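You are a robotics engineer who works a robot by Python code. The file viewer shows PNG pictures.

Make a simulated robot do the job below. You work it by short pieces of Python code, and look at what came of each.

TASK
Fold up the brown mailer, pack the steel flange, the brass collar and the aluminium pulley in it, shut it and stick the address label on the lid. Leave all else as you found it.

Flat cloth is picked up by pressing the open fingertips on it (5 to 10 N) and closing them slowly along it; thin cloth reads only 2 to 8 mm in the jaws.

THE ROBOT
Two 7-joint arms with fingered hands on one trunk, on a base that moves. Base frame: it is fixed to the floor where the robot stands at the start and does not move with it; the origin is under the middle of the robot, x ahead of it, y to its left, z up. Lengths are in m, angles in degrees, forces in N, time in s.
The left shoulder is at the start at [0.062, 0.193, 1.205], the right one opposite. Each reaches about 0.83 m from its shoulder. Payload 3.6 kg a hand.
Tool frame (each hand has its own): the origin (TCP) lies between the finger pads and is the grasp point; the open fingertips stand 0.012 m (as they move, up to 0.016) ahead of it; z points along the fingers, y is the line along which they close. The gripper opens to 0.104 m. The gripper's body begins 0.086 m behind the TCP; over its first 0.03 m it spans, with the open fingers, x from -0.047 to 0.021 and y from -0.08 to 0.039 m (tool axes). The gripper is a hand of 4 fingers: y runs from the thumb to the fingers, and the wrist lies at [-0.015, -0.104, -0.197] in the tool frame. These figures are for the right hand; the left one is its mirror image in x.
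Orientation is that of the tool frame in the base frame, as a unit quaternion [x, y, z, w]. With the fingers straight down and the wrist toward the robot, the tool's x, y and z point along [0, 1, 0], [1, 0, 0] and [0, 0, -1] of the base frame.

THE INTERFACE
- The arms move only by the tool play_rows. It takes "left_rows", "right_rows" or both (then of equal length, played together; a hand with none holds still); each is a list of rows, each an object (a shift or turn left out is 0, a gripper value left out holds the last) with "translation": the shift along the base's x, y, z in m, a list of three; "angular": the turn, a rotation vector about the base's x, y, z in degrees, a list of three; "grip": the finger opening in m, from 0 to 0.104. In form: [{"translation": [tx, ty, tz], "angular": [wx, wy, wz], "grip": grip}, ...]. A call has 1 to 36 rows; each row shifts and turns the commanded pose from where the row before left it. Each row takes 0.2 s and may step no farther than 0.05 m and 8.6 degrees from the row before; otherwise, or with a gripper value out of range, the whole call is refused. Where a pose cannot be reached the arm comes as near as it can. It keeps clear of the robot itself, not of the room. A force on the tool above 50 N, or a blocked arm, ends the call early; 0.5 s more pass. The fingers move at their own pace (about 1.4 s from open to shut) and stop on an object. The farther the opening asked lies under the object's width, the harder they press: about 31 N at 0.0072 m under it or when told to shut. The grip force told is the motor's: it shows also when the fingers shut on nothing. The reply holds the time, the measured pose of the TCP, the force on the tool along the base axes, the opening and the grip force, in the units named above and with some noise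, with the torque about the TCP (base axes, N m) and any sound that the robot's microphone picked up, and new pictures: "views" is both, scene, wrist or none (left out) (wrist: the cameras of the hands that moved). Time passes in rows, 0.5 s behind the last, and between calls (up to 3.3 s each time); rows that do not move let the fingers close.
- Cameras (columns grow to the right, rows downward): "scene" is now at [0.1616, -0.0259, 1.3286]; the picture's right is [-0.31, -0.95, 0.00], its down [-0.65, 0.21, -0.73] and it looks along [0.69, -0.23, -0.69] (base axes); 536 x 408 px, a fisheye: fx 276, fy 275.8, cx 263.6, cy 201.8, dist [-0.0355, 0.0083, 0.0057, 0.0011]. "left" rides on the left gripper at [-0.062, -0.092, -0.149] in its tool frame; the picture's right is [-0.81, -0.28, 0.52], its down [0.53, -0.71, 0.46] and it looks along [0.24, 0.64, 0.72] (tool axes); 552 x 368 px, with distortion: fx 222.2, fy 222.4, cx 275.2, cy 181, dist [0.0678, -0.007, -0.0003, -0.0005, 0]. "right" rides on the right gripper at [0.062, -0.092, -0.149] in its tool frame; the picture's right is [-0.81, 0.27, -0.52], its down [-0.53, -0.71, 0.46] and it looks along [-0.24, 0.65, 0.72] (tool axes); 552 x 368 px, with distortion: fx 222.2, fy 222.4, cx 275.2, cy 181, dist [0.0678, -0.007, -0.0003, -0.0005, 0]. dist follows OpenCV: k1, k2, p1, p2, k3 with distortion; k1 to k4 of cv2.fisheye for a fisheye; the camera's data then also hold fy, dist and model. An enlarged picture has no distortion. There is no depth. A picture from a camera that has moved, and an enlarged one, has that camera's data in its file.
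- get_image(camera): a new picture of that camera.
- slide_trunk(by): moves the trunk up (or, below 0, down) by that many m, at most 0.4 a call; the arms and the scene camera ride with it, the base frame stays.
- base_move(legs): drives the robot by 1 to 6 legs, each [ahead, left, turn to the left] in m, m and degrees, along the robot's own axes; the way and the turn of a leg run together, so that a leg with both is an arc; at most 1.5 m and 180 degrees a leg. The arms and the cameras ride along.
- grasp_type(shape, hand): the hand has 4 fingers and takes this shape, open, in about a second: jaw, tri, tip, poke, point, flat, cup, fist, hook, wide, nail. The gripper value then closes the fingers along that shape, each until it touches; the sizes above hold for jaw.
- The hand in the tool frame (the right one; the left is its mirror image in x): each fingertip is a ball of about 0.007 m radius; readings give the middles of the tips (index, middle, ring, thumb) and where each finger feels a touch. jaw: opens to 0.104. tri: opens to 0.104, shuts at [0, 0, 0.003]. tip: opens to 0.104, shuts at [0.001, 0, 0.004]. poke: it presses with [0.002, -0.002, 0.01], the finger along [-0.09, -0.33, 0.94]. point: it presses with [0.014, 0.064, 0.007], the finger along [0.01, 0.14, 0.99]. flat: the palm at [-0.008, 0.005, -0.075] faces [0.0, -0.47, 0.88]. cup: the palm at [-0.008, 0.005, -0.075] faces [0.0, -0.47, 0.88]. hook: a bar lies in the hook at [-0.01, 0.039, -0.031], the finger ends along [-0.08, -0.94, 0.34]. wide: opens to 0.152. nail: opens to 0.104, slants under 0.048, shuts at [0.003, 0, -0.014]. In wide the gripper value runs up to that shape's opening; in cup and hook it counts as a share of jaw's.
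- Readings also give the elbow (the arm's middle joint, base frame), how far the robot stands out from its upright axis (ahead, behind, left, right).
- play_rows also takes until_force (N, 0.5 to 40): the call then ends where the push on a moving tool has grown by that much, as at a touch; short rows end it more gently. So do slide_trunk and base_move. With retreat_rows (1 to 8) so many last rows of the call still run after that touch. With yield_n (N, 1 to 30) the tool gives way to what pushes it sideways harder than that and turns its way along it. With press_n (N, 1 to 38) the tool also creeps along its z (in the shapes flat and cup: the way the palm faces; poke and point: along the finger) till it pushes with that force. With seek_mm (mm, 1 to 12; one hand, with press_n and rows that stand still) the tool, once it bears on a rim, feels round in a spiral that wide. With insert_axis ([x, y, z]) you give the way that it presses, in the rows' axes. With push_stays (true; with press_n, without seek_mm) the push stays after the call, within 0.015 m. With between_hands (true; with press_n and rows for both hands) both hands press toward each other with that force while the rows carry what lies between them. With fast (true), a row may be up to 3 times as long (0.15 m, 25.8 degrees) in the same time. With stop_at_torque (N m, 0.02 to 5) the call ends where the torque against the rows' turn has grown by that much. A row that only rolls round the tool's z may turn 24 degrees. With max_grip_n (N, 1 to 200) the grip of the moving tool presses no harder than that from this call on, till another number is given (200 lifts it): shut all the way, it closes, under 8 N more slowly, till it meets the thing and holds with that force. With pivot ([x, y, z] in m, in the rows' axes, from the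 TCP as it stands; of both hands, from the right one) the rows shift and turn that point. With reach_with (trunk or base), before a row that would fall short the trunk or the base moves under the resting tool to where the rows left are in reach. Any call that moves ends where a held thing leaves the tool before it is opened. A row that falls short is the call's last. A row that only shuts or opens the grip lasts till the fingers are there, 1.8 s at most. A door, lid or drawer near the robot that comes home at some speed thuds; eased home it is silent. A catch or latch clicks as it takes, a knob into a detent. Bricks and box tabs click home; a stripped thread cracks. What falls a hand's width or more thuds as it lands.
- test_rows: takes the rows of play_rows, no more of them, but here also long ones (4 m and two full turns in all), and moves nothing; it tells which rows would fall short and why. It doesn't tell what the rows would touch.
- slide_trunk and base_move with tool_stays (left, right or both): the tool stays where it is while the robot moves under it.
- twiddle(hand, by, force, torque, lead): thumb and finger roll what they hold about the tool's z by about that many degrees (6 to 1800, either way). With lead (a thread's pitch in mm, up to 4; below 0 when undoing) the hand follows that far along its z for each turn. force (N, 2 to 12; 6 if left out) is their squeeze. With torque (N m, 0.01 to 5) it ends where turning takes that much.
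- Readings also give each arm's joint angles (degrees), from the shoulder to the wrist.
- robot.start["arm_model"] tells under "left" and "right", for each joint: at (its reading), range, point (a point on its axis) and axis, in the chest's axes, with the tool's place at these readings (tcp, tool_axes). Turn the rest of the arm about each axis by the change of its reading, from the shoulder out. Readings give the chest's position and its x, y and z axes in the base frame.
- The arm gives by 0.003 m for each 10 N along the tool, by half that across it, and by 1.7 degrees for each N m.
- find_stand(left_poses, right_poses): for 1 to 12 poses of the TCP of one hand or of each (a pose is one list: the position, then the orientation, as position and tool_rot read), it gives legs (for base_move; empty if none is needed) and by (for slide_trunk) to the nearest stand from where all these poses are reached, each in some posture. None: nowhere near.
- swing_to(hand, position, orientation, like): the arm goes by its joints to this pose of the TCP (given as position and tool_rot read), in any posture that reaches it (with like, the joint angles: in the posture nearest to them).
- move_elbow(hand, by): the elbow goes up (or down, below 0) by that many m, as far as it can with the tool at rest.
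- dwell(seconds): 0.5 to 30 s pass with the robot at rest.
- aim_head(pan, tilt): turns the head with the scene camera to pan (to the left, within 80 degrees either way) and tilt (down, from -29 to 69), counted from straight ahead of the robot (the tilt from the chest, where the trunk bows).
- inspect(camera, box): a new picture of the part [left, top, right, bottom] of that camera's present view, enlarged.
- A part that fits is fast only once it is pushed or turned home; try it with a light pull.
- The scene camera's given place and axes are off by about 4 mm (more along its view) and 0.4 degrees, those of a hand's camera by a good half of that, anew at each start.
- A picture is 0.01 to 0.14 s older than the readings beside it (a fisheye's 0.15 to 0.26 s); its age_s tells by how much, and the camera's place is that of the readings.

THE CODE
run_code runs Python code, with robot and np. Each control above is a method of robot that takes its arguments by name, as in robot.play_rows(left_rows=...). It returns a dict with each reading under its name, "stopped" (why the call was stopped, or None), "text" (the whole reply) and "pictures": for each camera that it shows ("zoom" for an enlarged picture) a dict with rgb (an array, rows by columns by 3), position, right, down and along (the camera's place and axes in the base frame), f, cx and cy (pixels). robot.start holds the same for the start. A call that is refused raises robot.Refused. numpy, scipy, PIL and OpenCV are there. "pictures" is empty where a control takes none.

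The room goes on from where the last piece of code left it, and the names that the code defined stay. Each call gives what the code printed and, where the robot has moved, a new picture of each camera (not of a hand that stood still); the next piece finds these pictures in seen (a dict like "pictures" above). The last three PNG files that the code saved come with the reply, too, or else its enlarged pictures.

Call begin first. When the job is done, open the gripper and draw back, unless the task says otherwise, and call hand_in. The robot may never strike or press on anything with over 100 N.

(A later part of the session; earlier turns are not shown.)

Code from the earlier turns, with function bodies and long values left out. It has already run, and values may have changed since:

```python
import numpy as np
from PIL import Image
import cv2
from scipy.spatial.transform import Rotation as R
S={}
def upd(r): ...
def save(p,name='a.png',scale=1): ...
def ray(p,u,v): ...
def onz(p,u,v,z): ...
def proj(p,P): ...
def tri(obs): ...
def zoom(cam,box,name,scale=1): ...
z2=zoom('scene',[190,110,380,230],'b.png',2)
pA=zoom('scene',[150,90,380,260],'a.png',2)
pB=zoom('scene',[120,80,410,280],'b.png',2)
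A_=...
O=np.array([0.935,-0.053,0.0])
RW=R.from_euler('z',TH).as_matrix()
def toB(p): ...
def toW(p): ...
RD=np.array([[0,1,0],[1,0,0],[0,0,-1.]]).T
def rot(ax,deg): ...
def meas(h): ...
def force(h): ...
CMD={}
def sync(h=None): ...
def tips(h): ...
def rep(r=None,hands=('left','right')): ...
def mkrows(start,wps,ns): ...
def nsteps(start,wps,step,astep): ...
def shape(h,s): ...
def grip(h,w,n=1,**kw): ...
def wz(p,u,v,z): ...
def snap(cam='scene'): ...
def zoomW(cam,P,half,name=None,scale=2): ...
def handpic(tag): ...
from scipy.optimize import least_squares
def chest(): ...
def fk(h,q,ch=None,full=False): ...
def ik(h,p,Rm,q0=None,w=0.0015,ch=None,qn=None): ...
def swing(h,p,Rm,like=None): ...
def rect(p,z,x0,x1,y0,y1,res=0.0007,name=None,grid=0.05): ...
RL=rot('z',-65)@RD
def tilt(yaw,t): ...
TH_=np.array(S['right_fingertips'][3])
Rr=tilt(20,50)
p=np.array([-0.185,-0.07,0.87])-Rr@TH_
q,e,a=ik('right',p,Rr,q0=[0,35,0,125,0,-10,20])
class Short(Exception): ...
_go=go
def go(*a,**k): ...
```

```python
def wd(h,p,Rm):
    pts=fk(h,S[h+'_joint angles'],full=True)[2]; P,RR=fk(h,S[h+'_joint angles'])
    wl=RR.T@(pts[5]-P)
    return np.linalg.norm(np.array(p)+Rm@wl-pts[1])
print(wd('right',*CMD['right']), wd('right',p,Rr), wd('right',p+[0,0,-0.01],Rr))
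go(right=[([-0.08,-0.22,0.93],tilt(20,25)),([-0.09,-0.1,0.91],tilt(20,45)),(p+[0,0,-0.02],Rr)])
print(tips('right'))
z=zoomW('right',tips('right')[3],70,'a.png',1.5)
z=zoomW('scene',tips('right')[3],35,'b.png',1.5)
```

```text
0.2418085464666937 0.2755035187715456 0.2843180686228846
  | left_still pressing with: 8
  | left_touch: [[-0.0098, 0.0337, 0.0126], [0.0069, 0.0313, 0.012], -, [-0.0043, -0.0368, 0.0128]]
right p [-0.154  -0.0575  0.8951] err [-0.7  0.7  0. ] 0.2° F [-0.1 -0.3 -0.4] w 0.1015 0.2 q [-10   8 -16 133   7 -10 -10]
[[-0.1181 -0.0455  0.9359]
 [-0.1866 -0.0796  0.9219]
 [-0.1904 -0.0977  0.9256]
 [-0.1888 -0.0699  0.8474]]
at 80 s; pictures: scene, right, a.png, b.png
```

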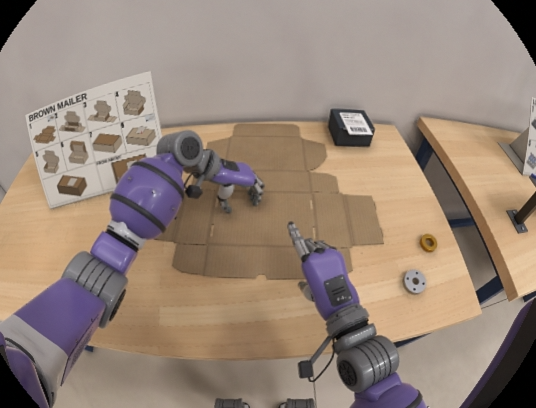

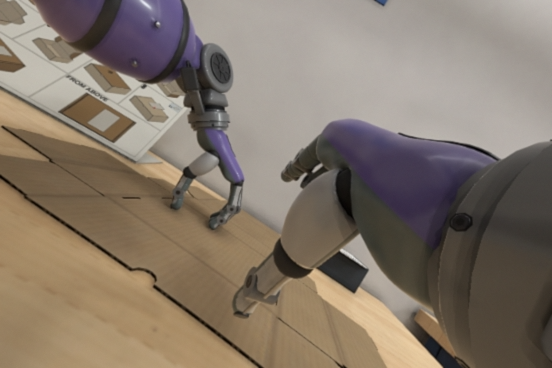

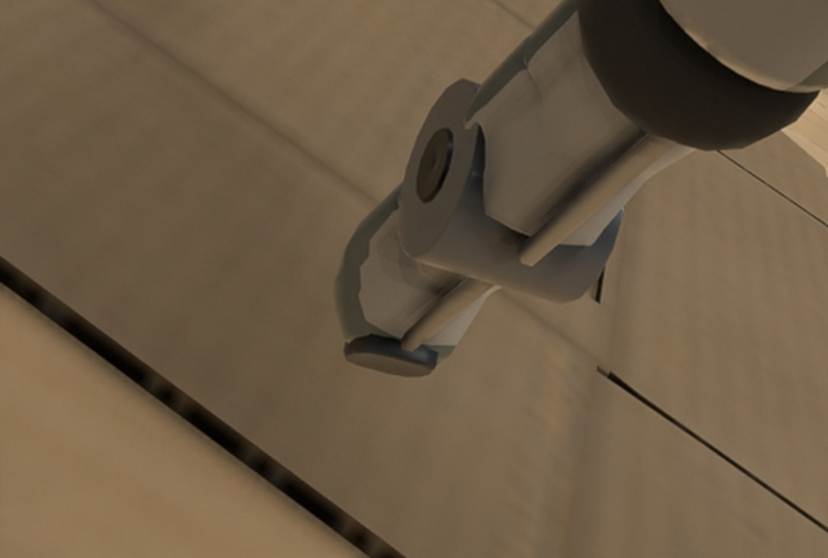

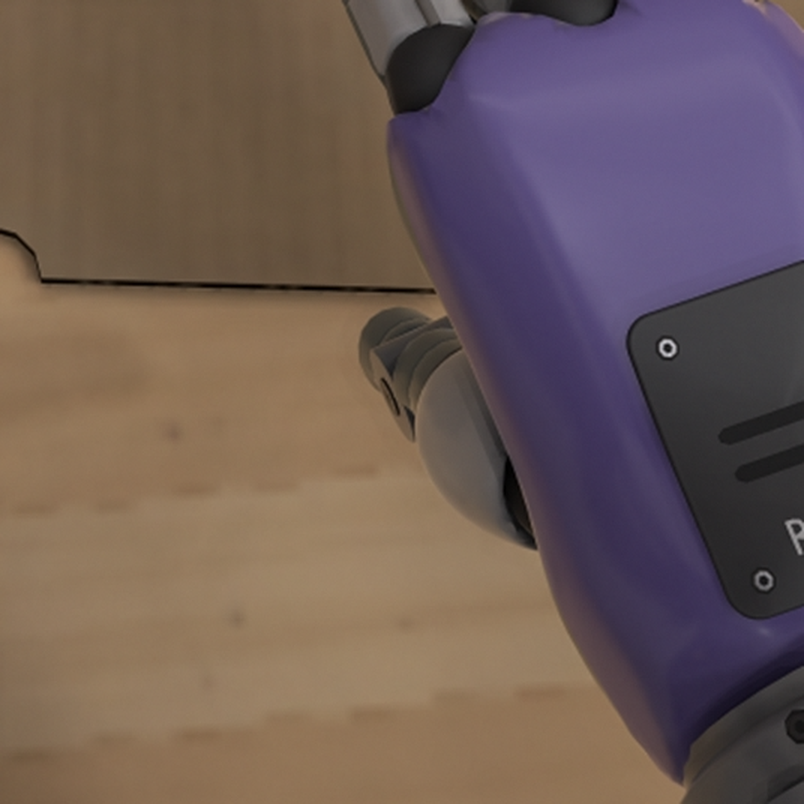

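```python
def rel(h,d,**k): return go(**{h:(CMD[h][0]+np.array(d,float),CMD[h][1])},**k)
Rr=tilt(10,50)
TH_=np.array(S['right_fingertips'][3])
go(right=(np.array([-0.178,-0.07,0.825])-Rr@TH_,Rr),quiet=True)
rel('right',[0,0,-0.025],step=0.002,until_force=2)
print(tips('right')[3])
z=zoomW('right',tips('right')[3],70,'a.png',1.5)
rel('right',[0.028,0,0.0],step=0.002,until_force=3)
print(tips('right')[3])
z=zoomW('right',tips('right')[3],70,'b.png',1.5)
```

```text
STOPPED: stopped in row 10 (right hand): the force on the tool changed by as much as was asked; the commanded pose now lies on the row's line, as far along as the tool got
  | left_still pressing with: 8
  | left_touch: [[-0.0094, 0.033, 0.0126], -, -, [-0.0047, -0.0362, 0.0112]]
  | right_touch: [-, -, -, [0.0045, -0.0675, 0.0071]]
  | stopped in row 10 (right hand): the force on the tool changed by as much as was asked; the commanded pose now lies on the row's line, as far along as the tool got
right p [-0.143  -0.0637  0.8562] err [0. 0. 0.] 0.0° F [ 0.3 -0.3  0.6] w 0.0971 0.0 q [ -5  13 -26 124 -82 -20  79]
[-0.1789 -0.07    0.809 ]
STOPPED: stopped in row 12 (right hand): the force on the tool changed by as much as was asked; the commanded pose now lies on the row's line, as far along as the tool got
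  | left_still pressing with: 8
  | left_touch: [-, -, -, [-0.0026, -0.0356, 0.0121]]
  | right_touch: [-, -, -, [0.0003, -0.0647, 0.0069]]
  | stopped in row 12 (right hand): the force on the tool changed by as much as was asked; the commanded pose now lies on the row's line, as far along as the tool got
right p [-0.1209 -0.0633  0.8573] err [0. 0. 0.] 0.0° F [-0.6 -0.2  0.1] w 0.0996 0.1 q [ -1  13 -26 122 -74 -20  74]
[-0.157  -0.0696  0.8102]
at 88 s; pictures: scene, right, a.png, b.png
```

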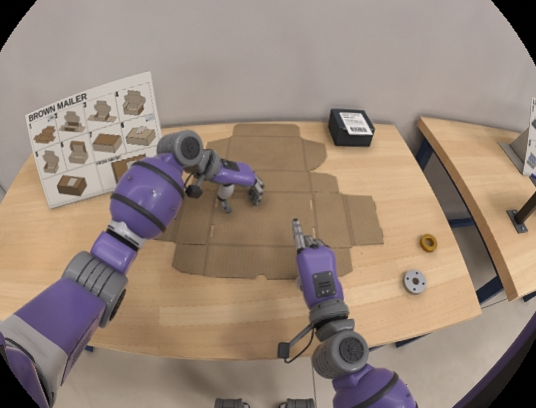

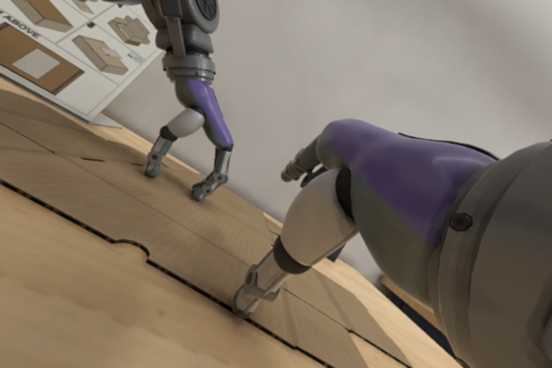

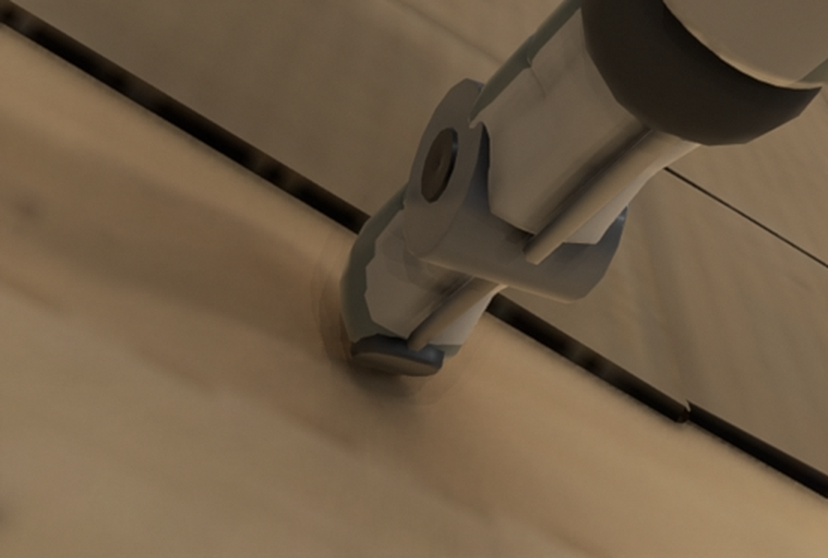

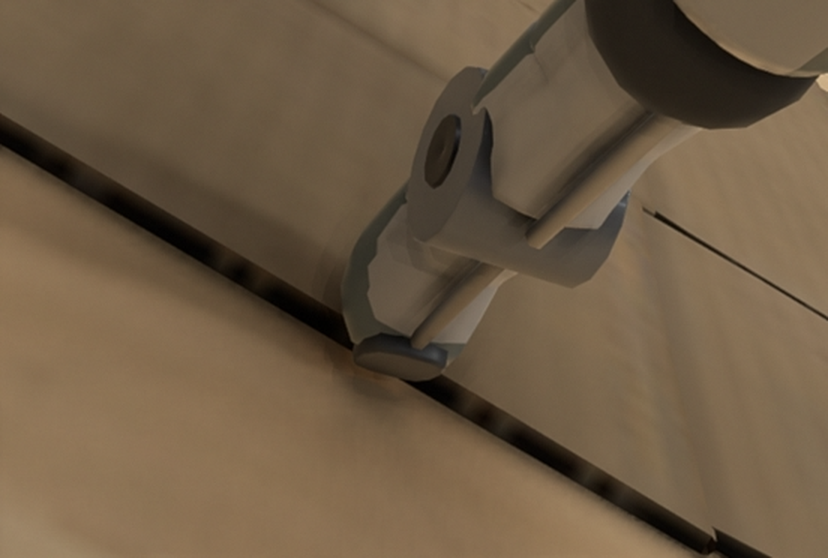

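```python
rel('right',[-0.015,0,0.035],quiet=True)
grip('right',0.044)
TH_=np.array(S['right_fingertips'][3]); print(S['right_fingertips'])
Rr=tilt(10,10)
go(right=(np.array([-0.175,-0.07,0.83])-Rr@TH_,Rr),quiet=True)
rel('right',[0,0,-0.03],step=0.002,until_force=2)
print(tips('right'))
z=zoomW('right',tips('right')[3],70,'a.png',1.5)
rel('right',[0.025,0,-0.0005],step=0.002,until_force=4)
print(tips('right'))
z=zoomW('right',tips('right')[3],70,'b.png',1.5)
```

```text
[[0.0007, 0.0289, -0.0137], [-0.0096, -0.0039, -0.0465], [-0.0244, -0.0068, -0.0552], [0.001, -0.0299, -0.0148]]
STOPPED: stopped in row 13 (right hand): the force on the tool changed by as much as was asked; the commanded pose now lies on the row's line, as far along as the tool got
  | left_still pressing with: 8
  | left_touch: [-, [0.0068, 0.0311, 0.0117], -, [-0.0037, -0.0371, 0.0119]]
  | stopped in row 13 (right hand): the force on the tool changed by as much as was asked; the commanded pose now lies on the row's line, as far along as the tool got
right p [-0.1429 -0.0662  0.7996] err [0. 0. 0.] 0.0° F [ 0.2 -0.4 -0.4] w 0.0443 0.0 q [ 19  20 -36 127 -13 -70  35]
[[-0.1174 -0.061   0.8181]
 [-0.1531 -0.0774  0.8448]
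 [-0.1549 -0.0927  0.8529]
 [-0.1747 -0.0706  0.809 ]]
STOPPED: stopped in row 9 (right hand): the force on the tool changed by as much as was asked; the commanded pose now lies on the row's line, as far along as the tool got
  | left_still pressing with: 8
  | left_touch: [-, [0.0082, 0.0309, 0.0124], -, [-0.0027, -0.0382, 0.012]]
  | right_touch: [-, -, -, [-0.0021, -0.0243, -0.0056]]
  | stopped in row 9 (right hand): the force on the tool changed by as much as was asked; the commanded pose now lies on the row's line, as far along as the tool got
right p [-0.131  -0.0658  0.7994] err [0. 0. 0.] 0.0° F [-0.   0.1 -1.3] w 0.0439 0.1 q [ 21  20 -35 125 -11 -70  34]
[[-0.1055 -0.0605  0.8179]
 [-0.1412 -0.0769  0.8446]
 [-0.143  -0.0922  0.8527]
 [-0.1628 -0.0701  0.8088]]
at 98 s; pictures: scene, right, a.png, b.png
```

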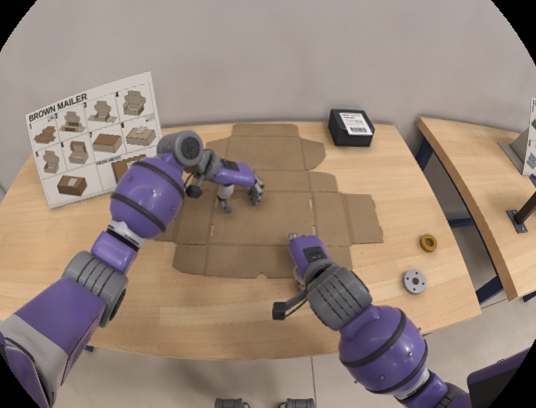

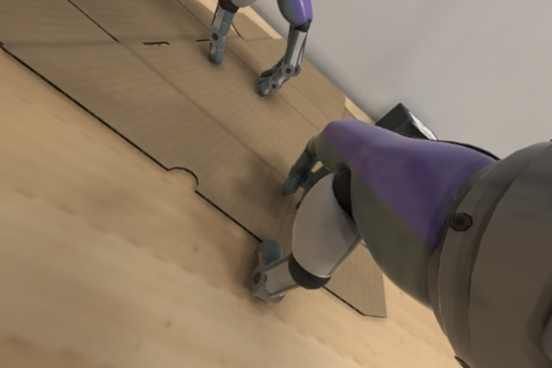

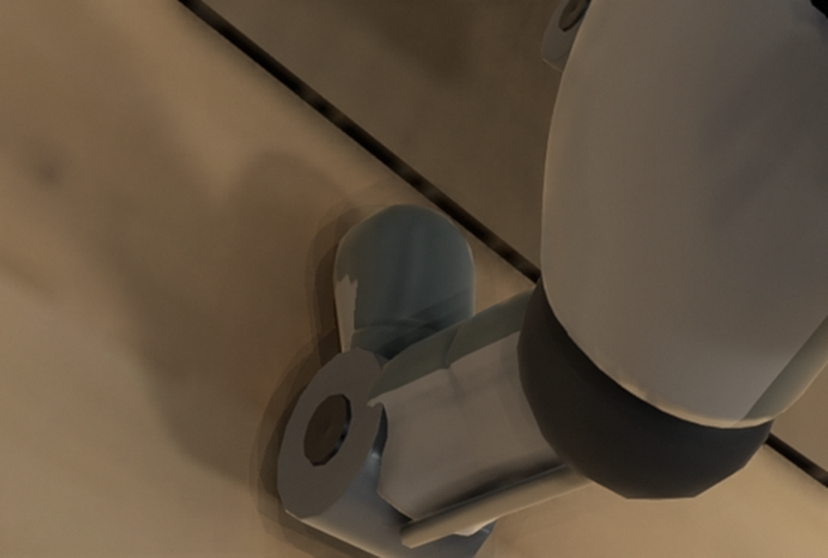

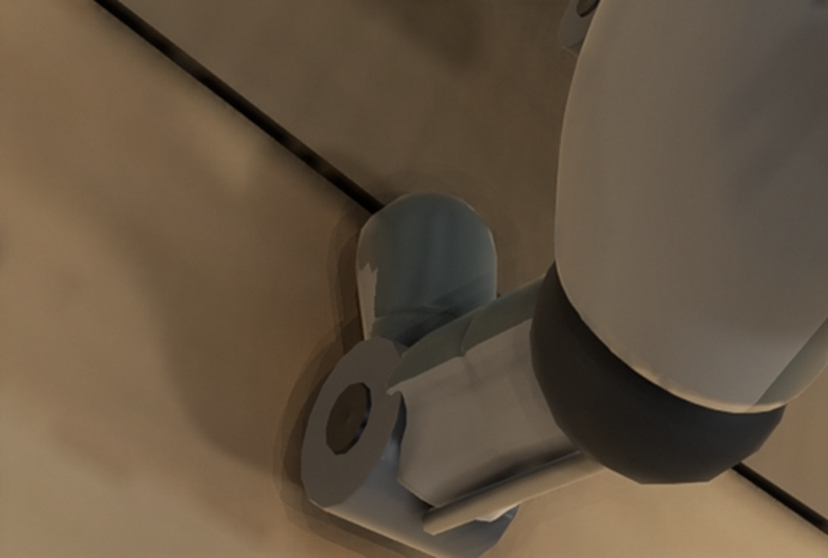

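```python
p0=CMD['right'][0].copy()
r=go(right=[(p0+[0.002,0,0.0],Rr),(p0+[0.003,0,0.005],Rr),(p0+[0.005,0,0.013],Rr)],step=0.002,hold=2)
print(tips('right'))
z=zoomW('right',tips('right')[3],100,'b.png',1.5)
```

```text
| left_mean force: [0.74, -0.59, 8.82]
  | left_still pressing with: 8
  | left_touch: [-, [0.008, 0.0301, 0.0121], -, [-0.0035, -0.0368, 0.012]]
  | right_mean force: [0.15, -0.13, -0.24]
right p [-0.1245 -0.0659  0.8116] err [ 1.5 -0.2 -0.8] 0.3° F [-0.3  0.8  0.3] w 0.0444 0.1 q [ 22  20 -34 127  -9 -72  33]
[[-0.0991 -0.0607  0.8302]
 [-0.1347 -0.0776  0.8566]
 [-0.1364 -0.093   0.8647]
 [-0.1563 -0.0706  0.8209]]
at 101 s; pictures: scene, right, b.png
```

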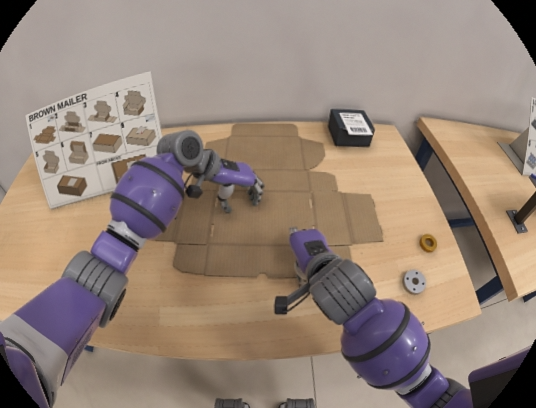

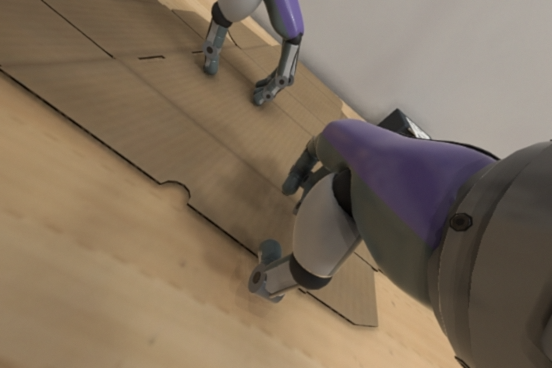

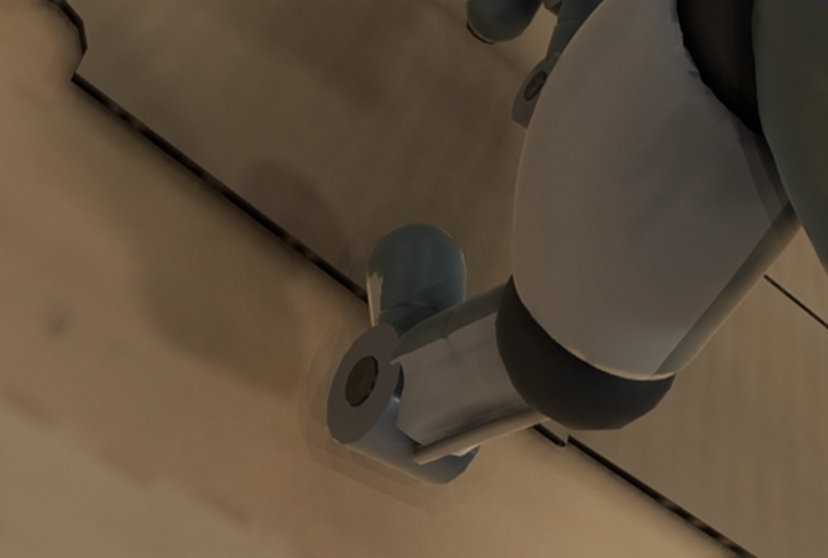

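```python
Rr=tilt(10,6)
go(right=[(np.array([-0.175,-0.07,0.83])-Rr@TH_,Rr),(np.array([-0.175,0.045,0.83])-Rr@TH_,Rr),(np.array([-0.175,0.045,0.815])-Rr@TH_,Rr)],quiet=True)
rel('right',[0,0,-0.012],step=0.001,until_force=2)
print(tips('right')[3])
r=rel('right',[0,0,0],hold=3,press_n=3)
print(tips('right')[3])
for i in range(4):
    r=rel('right',[0.005,0,0],step=0.002,press_n=3,hold=2)
    print(tips('right')[3])
    if force('right')[0]<-6: break
z=zoomW('right',tips('right')[3],70,'b.png',1.5)
z=zoomW('left',tips('right')[3],50,'c.png',1.5)
```

```text
STOPPED: stopped in row 9 (right hand): the force on the tool changed by as much as was asked; the commanded pose now lies on the row's line, as far along as the tool got
  | left_still pressing with: 8
  | left_touch: [-, [0.0069, 0.0309, 0.0119], -, [-0.0036, -0.0372, 0.0124]]
  | stopped in row 9 (right hand): the force on the tool changed by as much as was asked; the commanded pose now lies on the row's line, as far along as the tool got
right p [-0.1439  0.0506  0.7955] err [0. 0. 0.] 0.0° F [ 0.3 -0.1 -0.2] w 0.0444 0.1 q [ 32   7 -52 114 -19 -81  43]
[-0.1749  0.046   0.8072]
  | left_mean force: [0.7, -1.11, 8.06]
  | left_still pressing with: 8
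  | left_touch: [-, [0.0083, 0.031, 0.012], -, [-0.0037, -0.0371, 0.0122]]
  | right_mean force: [-1.01, 0.56, 2.9]
  | right_touch: [-, -, -, [-0.0029, -0.0334, -0.0071]]
right p [-0.1434  0.0494  0.7959] err [0. 0. 0.] 0.0° F [-1.3  0.   3.2] w 0.0444 0.1 q [ 32   7 -52 114 -19 -81  43]
[-0.1743  0.0448  0.8076]
  | left_mean force: [-0.01, -1.22, 8.44]
  | left_still pressing with: 8
  | left_touch: [-, [0.0077, 0.0313, 0.0119], -, [-0.0041, -0.0371, 0.0121]]
  | right_mean force: [-0.72, 0.51, 3.33]
  | right_touch: [-, -, -, [-0.0027, -0.033, -0.0074]]
right p [-0.1378  0.0493  0.796 ] err [0. 0. 0.] 0.0° F [-0.1  0.2  4.2] w 0.0446 0.1 q [ 32   7 -51 113 -18 -81  43]
[-0.1688  0.0447  0.8076]
  | left_mean force: [-1.01, -0.8, 9.24]
  | left_still pressing with: 8
  | left_touch: [-, [0.0076, 0.0321, 0.012], -, [-0.0041, -0.0368, 0.0126]]
  | right_mean force: [-0.91, 0.32, 3.3]
  | right_touch: [-, -, -, [-0.0019, -0.0325, -0.0068]]
right p [-0.1336  0.0484  0.7965] err [0. 0. 0.] 0.0° F [-2.3 -0.6  4.9] w 0.0442 0.1 q [ 33   7 -51 113 -18 -81  42]
[-0.1645  0.0439  0.8081]
  | left_mean force: [0.01, -1.48, 7.92]
  | left_still pressing with: 8
  | left_touch: [-, [0.0077, 0.0317, 0.0123], -, [-0.0041, -0.0365, 0.0118]]
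  | right_mean force: [-3.92, 1.01, 3.8]
  | right_touch: [-, -, -, [-0.002, -0.03, -0.0082]]
right p [-0.1296  0.0493  0.7975] err [0. 0. 0.] 0.0° F [-3.9 -0.1  3.1] w 0.044 0.0 q [ 34   7 -50 112 -17 -80  42]
[-0.1614  0.0446  0.8084]
  | left_mean force: [1.45, -0.87, 9.03]
  | left_still pressing with: 8
  | left_touch: [-, [0.0063, 0.0315, 0.0117], -, [-0.003, -0.038, 0.0122]]
  | right_mean force: [-4.8, 2.11, 1.06]
  | right_touch: [-, -, -, [-0.0004, -0.0255, -0.0092]]
right p [-0.1261  0.0501  0.7968] err [0. 0. 0.] 0.0° F [-4.7  0.9  0.3] w 0.0442 0.1 q [ 34   7 -50 112 -17 -80  42]
[-0.157   0.0457  0.8088]
at 111 s; pictures: scene, right, b.png, c.png
```

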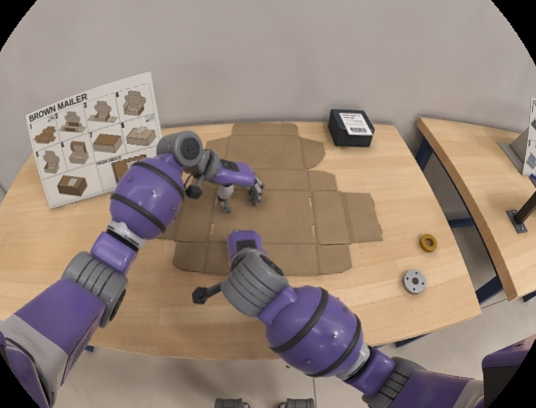

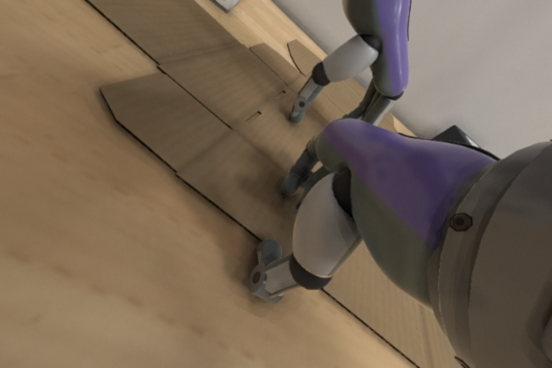

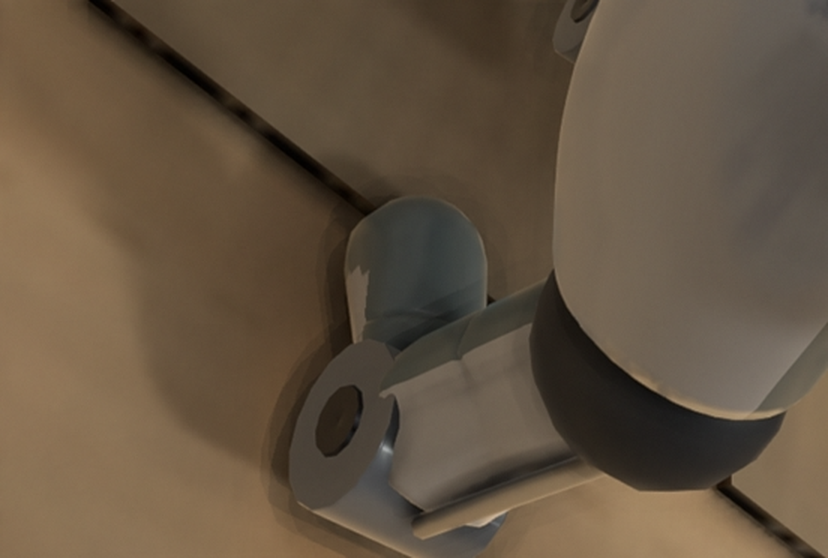

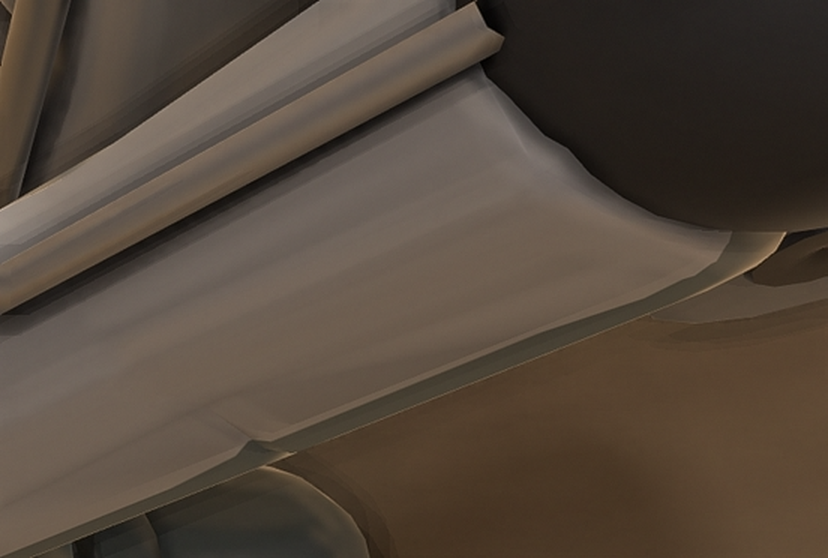

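```python
p0=CMD['right'][0].copy()
for d in ([0.001,0,0.003],[0.0015,0,0.007],[0.003,0,0.012]):
    r=go(right=[(p0+d,Rr)],step=0.002,hold=2)
    print(tips('right')[3])
z=zoomW('right',tips('right')[3],100,'b.png',1.5)
```

```text
| left_mean force: [1.6, -0.24, 7.25]
  | left_still pressing with: 8
  | left_touch: [[-0.0099, 0.0332, 0.0119], -, -, [-0.0061, -0.0366, 0.0111]]
  | right_mean force: [-3.94, 1.67, -0.6]
  | right_touch: [-, -, -, [0.0005, -0.0241, -0.0086]]
right p [-0.122   0.0487  0.7975] err [ 3.1 -1.4 -2.3] 0.3° F [-4.6 -1.3 -0.3] w 0.0442 0.1 q [ 34   6 -50 112 -17 -80  42]
[-0.153   0.0445  0.8093]
  | left_mean force: [-0.83, -0.52, 8.87]
  | left_still pressing with: 8
  | left_touch: [[-0.0103, 0.0342, 0.0117], [0.0083, 0.0309, 0.0119], -, [-0.0044, -0.036, 0.0118]]
  | right_mean force: [-2.09, 1.11, -1.18]
  | right_touch: [-, -, -, [0.0003, -0.0239, -0.0076]]
right p [-0.1217  0.0489  0.8023] err [ 2.9 -1.2 -1.5] 0.5° F [-2.3 -0.4 -2.3] w 0.0442 0.1 q [ 34   6 -50 112 -17 -81  42]
[-0.1527  0.0446  0.814 ]
  | left_mean force: [-0.36, -0.99, 8.47]
  | left_still pressing with: 8
  | left_touch: [[-0.0106, 0.0343, 0.0121], -, -, [-0.0031, -0.0373, 0.0117]]
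  | right_mean force: [-1.77, 1.43, -1.95]
  | right_touch: [-, -, -, [0.0014, -0.0255, -0.0085]]
right p [-0.1198  0.0484  0.8076] err [ 3.3 -1.7 -1.2] 0.5° F [-2.1  0.6 -2.3] w 0.0442 0.0 q [ 35   6 -50 112 -17 -82  41]
[-0.1508  0.0441  0.8193]
at 115 s; pictures: scene, right, b.png
```

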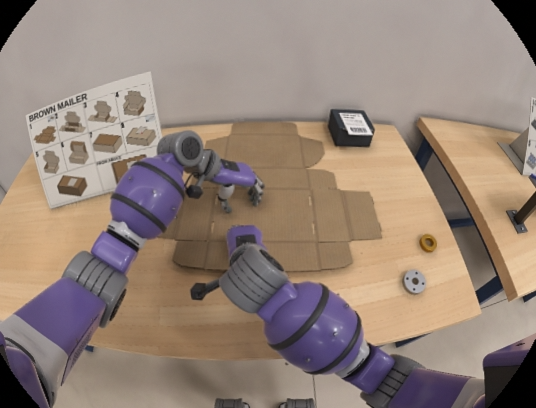

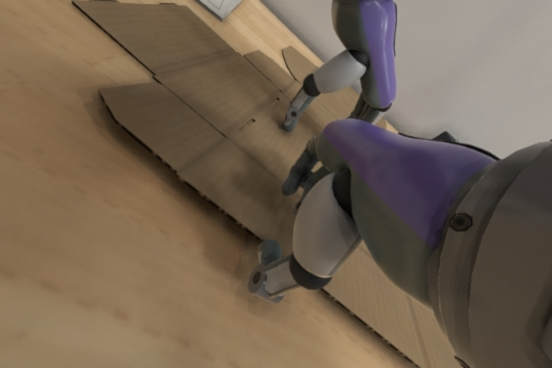

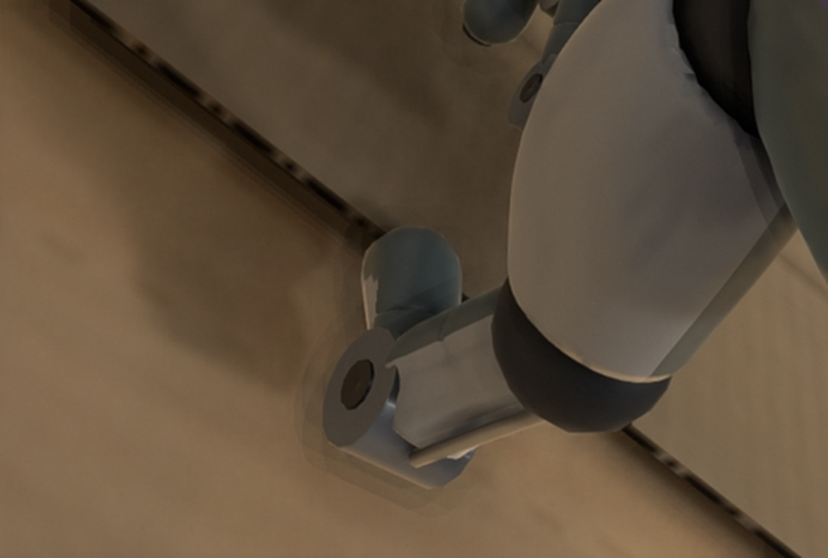

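```python
def brief(h,r=None):
    print(h,'tips',tips(h)[[0,3]].round(4).tolist(),'F',(RW.T@np.array(S.get(h+'_mean force',S[h+'_contact_force']))).round(1),'touch',S.get(h+'_touch'))
_upd=upd
def upd(r):
    for k in list(S):
        if k.endswith('_touch') or k.endswith('mean force') or 'still pressing' in k: del S[k]
    return _upd(r)
Cx,Cz=-0.068,0.801
cur=tips('right')[3]; base=CMD['right'][0].copy()
for th,off in [(20,(-0.005,0.007)),(30,(-0.006,0.005)),(40,(-0.007,0.003)),(52,(-0.0075,-0.001)),(65,(-0.007,-0.006))]:
    t=np.radians(th); T=np.array([Cx-0.078*np.cos(t)+off[0],cur[1],Cz+0.078*np.sin(t)+off[1]])
    go(right=(base+T-cur,Rr),step=0.004,hold=2,quiet=True); print(th,T); brief('right')
z=zoomW('right',tips('right')[3],120,'b.png',1.5)
```

```text
20 [-0.1463  0.0441  0.8347]
right tips [[-0.0877, 0.0528, 0.839], [-0.1453, 0.043, 0.8339]] F [-3.5 -0.5 -2.8] touch [None, None, None, [0.0017, -0.0248, -0.008]]
30 [-0.1415  0.0441  0.845 ]
right tips [[-0.085, 0.0546, 0.85], [-0.1427, 0.0448, 0.8449]] F [-3.3  0.1 -2.9] touch [None, None, None, [0.0022, -0.0247, -0.0076]]
40 [-0.1348  0.0441  0.8541]
right tips [[-0.078, 0.0544, 0.8581], [-0.1357, 0.0446, 0.853]] F [-4.8  0.  -2. ] touch [None, None, None, [-0.0009, -0.0244, -0.0076]]
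52 [-0.1235  0.0441  0.8615]
right tips [[-0.0668, 0.0538, 0.866], [-0.1243, 0.0426, 0.8612]] F [-4.3 -1.3 -2. ] touch [None, None, None, [-0.0017, -0.0249, -0.0071]]
65 [-0.108   0.0441  0.8657]
right tips [[-0.0526, 0.0544, 0.8742], [-0.1102, 0.0444, 0.8695]] F [-8.9 -2.5  4.7] touch [None, None, None, [-0.0008, -0.0264, -0.0087]]
at 123 s; pictures: scene, right, b.png
```

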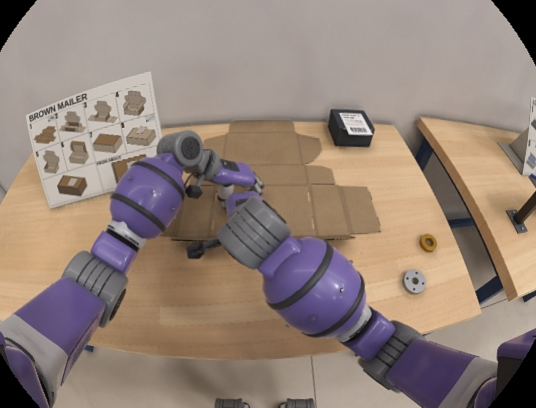

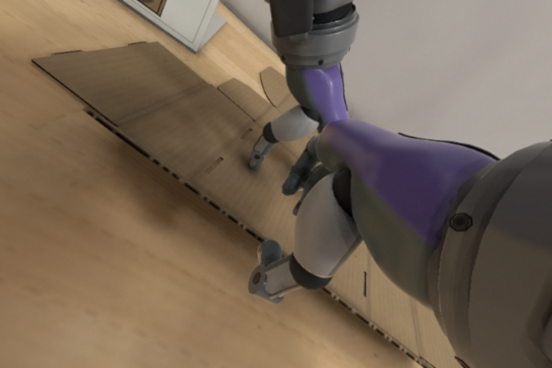

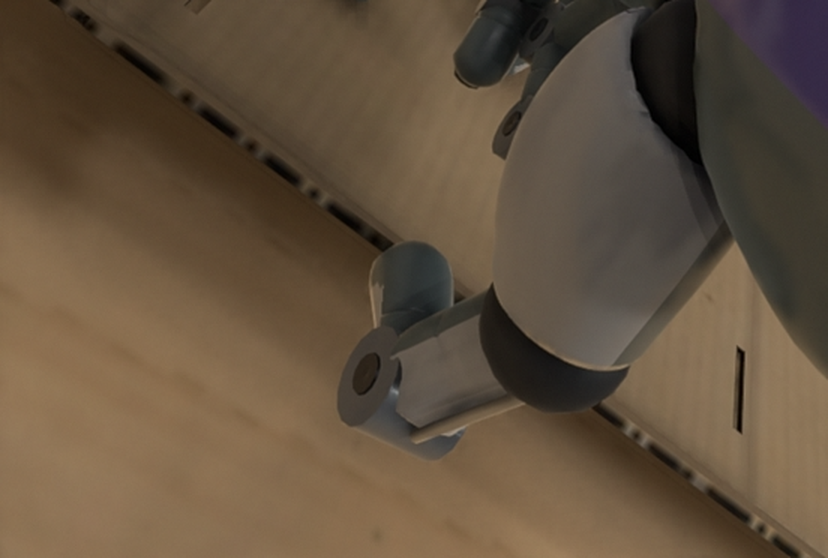

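```python
for d in ([-0.004,0,0.001],[-0.006,0,-0.003],[-0.007,0,-0.005],[-0.007,0,-0.006],[-0.008,0,-0.006],[-0.01,0,-0.005]):
    rel('right',d,step=0.004,hold=2,quiet=True); brief('right')
go(right=[(CMD['right'][0]+[-0.02,0,0],Rr),(np.array([-0.16,-0.27,0.85]),tilt(50,10))],quiet=True)
p=zoom('scene',[150,110,390,300],'b.png',2)
```

```text
right tips [[-0.0552, 0.0539, 0.8726], [-0.1129, 0.0441, 0.8679]] F [-4.3 -0.4  0.8] touch [None, None, None, [-0.0007, -0.0246, -0.0082]]
right tips [[-0.0608, 0.0538, 0.8689], [-0.1177, 0.0443, 0.8632]] F [-1.   0.5 -1.5] touch [None, None, None, [-0.0018, -0.0239, -0.0068]]
resync right [ 0.0047 -0.0011 -0.0018]
right tips [[-0.0658, 0.0546, 0.8631], [-0.1241, 0.0446, 0.8577]] F [ 0.  -0.1  0.2] touch None
right tips [[-0.074, 0.0547, 0.8578], [-0.1322, 0.0448, 0.8524]] F [-0.1 -0.3  0.3] touch None
right tips [[-0.0827, 0.0536, 0.8509], [-0.141, 0.0437, 0.8455]] F [0. 0. 0.] touch None
right tips [[-0.0923, 0.0541, 0.8468], [-0.1505, 0.0442, 0.8414]] F [-0.1 -0.2 -0.1] touch None
at 133 s; pictures: scene, right, b.png
```

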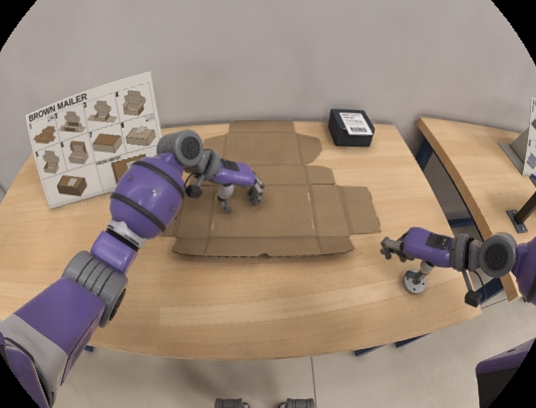

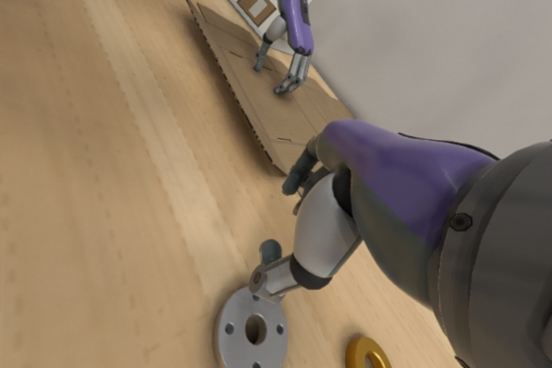

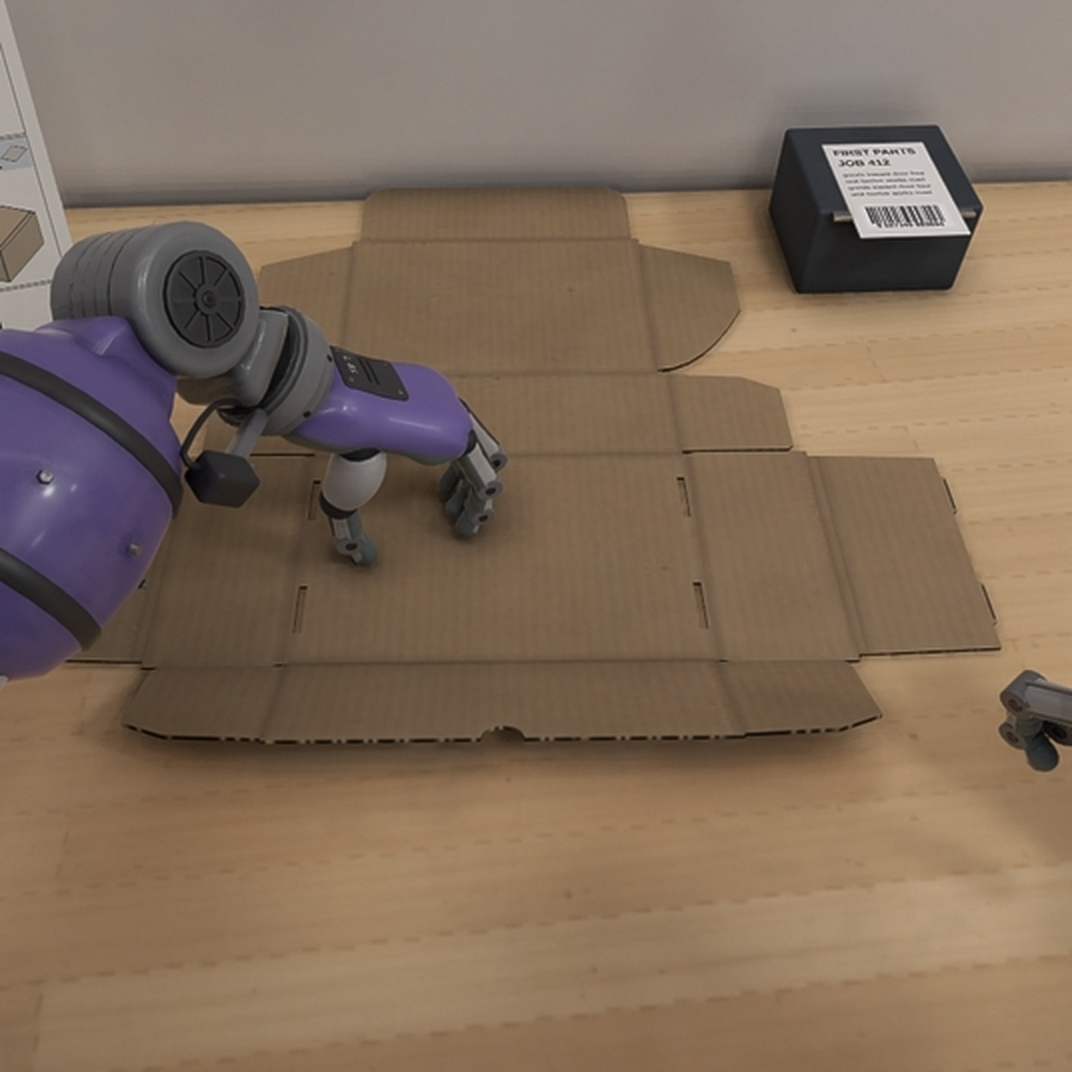

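```python
ZB=0.8025
BX=dict(x=0.03,y=0.0,yaw=0.0,F=35,K=0,L=0,T=0,eFL=0,eFR=0,eKL=0,eKR=0,sL=0,sR=0,iL=0,iR=0,wL=0,wR=0)
D=dict(a=0.080,b=0.122,h=0.078,hb=0.077,bw=0.119,ear=0.074,lid=0.156,lw=0.112,wing=0.068,tuck=0.072,tw=0.107,so=0.078,st=0.007,si=0.076)
def Tm(Rm=np.eye(3),t=(0,0,0)):
    M=np.eye(4);M[:3,:3]=Rm;M[:3,3]=t;return M
def child(M,origin,outdeg,fold):
    # child frame: x outward from the crease, z its inner normal
    return M@Tm(rot('z',outdeg),origin)@Tm(rot('y',-fold))
def frames(B=None):
    B=B or BX; d=D; Fr={}
    M=Tm(rot('z',B['yaw']),(B['x'],B['y'],ZB)); Fr['base']=M
    Fr['F']=child(M,(-d['a'],0,0),180,B['F']); Fr['K']=child(M,(d['a'],0,0),0,B['K'])
    Fr['L']=child(Fr['K'],(d['hb'],0,0),0,B['L']); Fr['T']=child(Fr['L'],(d['lid'],0,0),0,B['T'])
    for s,g in (('L',1),('R',-1)):
        Fr['eF'+s]=child(Fr['F'],(0,-g*d['bw'],0),-g*90,B['eF'+s])
        Fr['eK'+s]=child(Fr['K'],(0,g*d['bw'],0),g*90,B['eK'+s])
        Fr['w'+s]=child(Fr['L'],(0,g*d['lw'],0),g*90,B['w'+s])
        Fr['s'+s]=child(M,(0,g*d['b'],0),g*90,B['s'+s])
        Fr['t'+s]=child(Fr['s'+s],(d['so'],0,0),0,B['i'+s]/2)
        Fr['i'+s]=child(Fr['t'+s],(d['st'],0,0),0,B['i'+s]/2)
    return Fr
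def polys():
    d=D;P={}
    P['base']=[(-d['a'],d['b']),(-d['a'],-d['b']),(d['a'],-d['b']),(d['a'],d['b'])]
    rc=lambda l,w,w2=None:[(0,w),(l,w2 or w),(l,-(w2 or w)),(0,-w)]
    P['F']=rc(d['h'],d['bw']);P['K']=rc(d['hb'],d['bw']);P['L']=rc(d['lid'],d['lw'])
    P['T']=[(0,d['tw']),(0.055,d['tw']),(d['tuck'],d['tw']-0.017),(d['tuck'],-d['tw']+0.017),(0.055,-d['tw']),(0,-d['tw'])]
    for s,g in (('L',1),('R',-1)):
        e=[(0,0.002),(d['ear'],0.003),(d['ear'],0.059),(0.05,0.072),(0,0.076)]
        P['eF'+s]=[(a,g*b) for a,b in e];P['eK'+s]=[(a,-g*b) for a,b in e]
        P['w'+s]=[(a,-g*b) for a,b in [(0,0.003),(0.018,0.007),(0.04,0.027),(d['wing'],0.067),(d['wing'],0.125),(0,0.149)]]
        P['s'+s]=rc(d['so'],0.081);P['t'+s]=rc(d['st'],0.077);P['i'+s]=rc(d['si'],0.077,0.074)
    return P
def bp(name,x,y,z=0,B=None): return (frames(B)[name]@np.array([x,y,z,1.]))[:3]
def overlay(p,name,scale=2,B=None,hands=True):
    im=np.array(Image.fromarray(p['rgb']).resize((int(p['rgb'].shape[1]*scale),int(p['rgb'].shape[0]*scale)),Image.LANCZOS))
    Fr=frames(B)
    def pr(P): return (proj(p,np.array(P)@RW.T+O)+0.5)*scale-0.5
    for n,pl in polys().items():
        pts=np.array([(Fr[n]@[a,b,0,1])[:3] for a,b in pl]); pts=np.vstack([np.linspace(pts[i],pts[(i+1)%len(pts)],6) for i in range(len(pts))])
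        if ((pts@RW.T+O-p['position'])@p['along']).min()<0.02: continue
        cv2.polylines(im,[(pr(pts)*16).astype(np.int32)],True,(0,255,0),1,cv2.LINE_AA,4)
    if hands:
        for h in ('left','right'):
            t=tips(h)
            for q,c in zip(pr(t),(t@RW.T+O-p['position'])@p['along']):
                if c>0.02: cv2.circle(im,(int(q[0]),int(q[1])),int(0.007/c*p['f']*scale),(255,0,0),1,cv2.LINE_AA)
    Image.fromarray(im).save(name)
def fit(obs,keys,scale=2):
    # obs: (picture,u,v,panel,x,y)
    def f(v):
        B=dict(BX);B.update(zip(keys,v));Fr=frames(B)
        return np.concatenate([((proj(o[0],toB((Fr[o[3]]@[o[4],o[5],0,1])[:3]))[0]+0.5)*scale-0.5-[o[1],o[2]]) for o in obs])
    s=least_squares(f,[BX[k] for k in keys],x_scale=[0.001 if k in('x','y') else 1 for k in keys])
    BX.update(zip(keys,[float(x) for x in s.x])); print({k:round(BX[k],4) for k in keys},'res',s.fun.round(0))
fit([(p,722,660,'base',-0.08,-0.122),(p,281,664,'base',-0.08,0.122),(p,686,451,'base',0.08,-0.122),(p,1000,648,'iR',0.076,-0.074),(p,747,736,'F',0.078,0.119),(p,260,741,'F',0.078,-0.119),(p,637,240,'L',0.156,-0.112)],['x','y','yaw','F'])
overlay(p,'a.png')
```

```text
{'x': 0.0291, 'y': 0.003, 'yaw': 1.8215, 'F': 29.0073} res [-3. -0.  3.  1. -1.  2.  2. -0. -3. -0.  2.  0. -0. -0.]
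at 133 s; pictures: a.png
```

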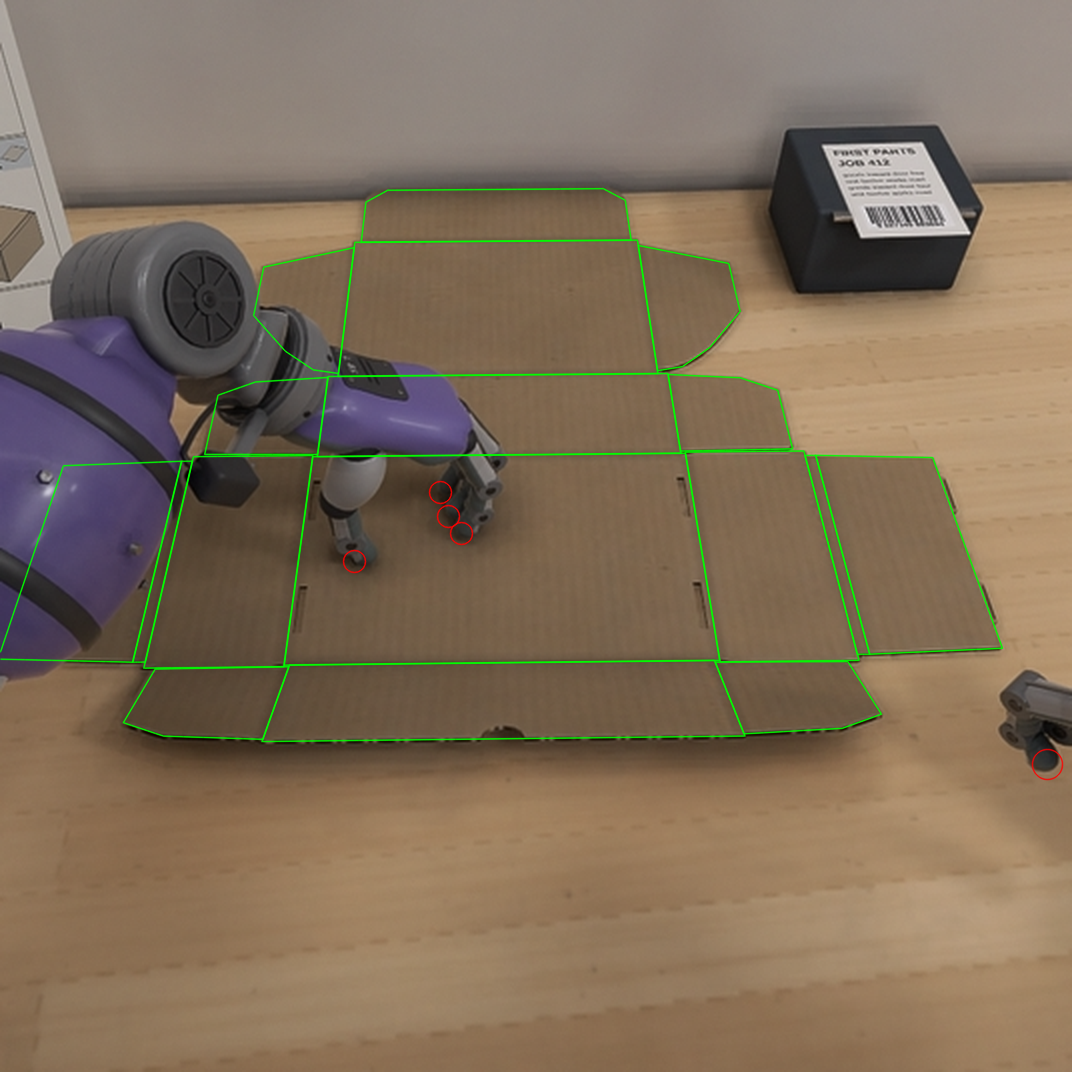

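```python
def corr(p,c):
    q=dict(p); return q
SC0=snap('scene')
# camera offset (rotation+shift) in the axes of the un-zoomed head camera
CAL=np.zeros(6)
def camaxes(p): return np.array([p['right'],p['down'],p['along']]).T
def fixcam(p,full,c=None):
    c=CAL if c is None else c
    A=camaxes(full); dR=A@R.from_rotvec(c[:3],degrees=True).as_matrix()@A.T
    q=dict(p); q['position']=np.array(p['position'])+A@c[3:]*0.001
    for k in('right','down','along'): q[k]=dR@np.array(p[k])
    return q
def headaxes(yaw,tl):
    y,t=np.radians([yaw,tl]); al=np.array([np.cos(y)*np.cos(t),np.sin(y)*np.cos(t),-np.sin(t)]); ri=np.array([np.sin(y),-np.cos(y),0]); return dict(right=ri,down=np.cross(al,ri),along=al)
print(SC0['along'],headaxes(-25.9,50)['along'])
fulls=[headaxes(-26,42),headaxes(-25.9,50),headaxes(0,40)]
tipobs=[(p,362,553,tips('left')[3]),(p,467,525,tips('left')[0]),(p,1043,755,tips('right')[0])]
def f(v):
    c=v[:6];res=list(c/np.array([.4,.4,.4,4,4,8]))
    for i,(n,o) in enumerate(A_.items()):
        X=np.r_[v[6+2*i:8+2*i],0.8025]
        for pic,fu,uv in zip((pA,pB,z2),fulls,o):
            res+=list(((proj(fixcam(pic,fu,c),X)[0]+0.5)*2-0.5-uv)/4)
    for pic,u,w,X in tipobs: res+=list(((proj(fixcam(pic,SC0,c),toB(X))[0]+0.5)*2-0.5-[u,w])/2.5)
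    return np.array(res)
v0=np.r_[np.zeros(6),np.concatenate([onz(pB,o[1][0]/2,o[1][1]/2,0.8025)[:2] for o in A_.values()])]
s=least_squares(f,v0,x_scale=np.r_[np.ones(6),np.ones(16)*0.001]); print(s.x[:6],s.fun.round(1))
X=s.x[6:].reshape(-1,2); print([toW(np.r_[x,0])[:2] for x in X])
```

```text
[ 0.5781 -0.2807 -0.7662] [ 0.5782 -0.2808 -0.766 ]
[-0.5547 -0.1698 -0.1592 -0.9824 -1.2395 -6.8057] [-1.4 -0.4 -0.4 -0.2 -0.3 -0.9  0.3  0.6 -0.3 -0.7 -0.1  0.1 -0.1  0.5  0.  -0.4  0.1  0.1 -0.4  0.6 -0.1 -0.4  0.4  0.1  0.1  0.6 -0.  -0.5  0.  -0.1  0.1
  0.6 -0.1 -0.5  0.1 -0.   0.1  0.3  0.3 -0.7 -0.4  0.3 -0.1  0.4  0.1 -0.6 -0.1  0.2  0.1  0.4 -0.1 -0.2  0.1 -0.2 -0.4 -0.3 -0.2  0.   0.5 -0.3]
[array([-0.0804,  0.126 ]), array([-0.0806, -0.1179]), array([ 0.0801, -0.1187]), array([0.0818, 0.1242]), array([-0.1569,  0.1249]), array([-0.1568, -0.1164]), array([-0.0745, -0.2799]), array([-0.0726,  0.2877])]
at 133 s; pictures: none, as the robot has not moved
```

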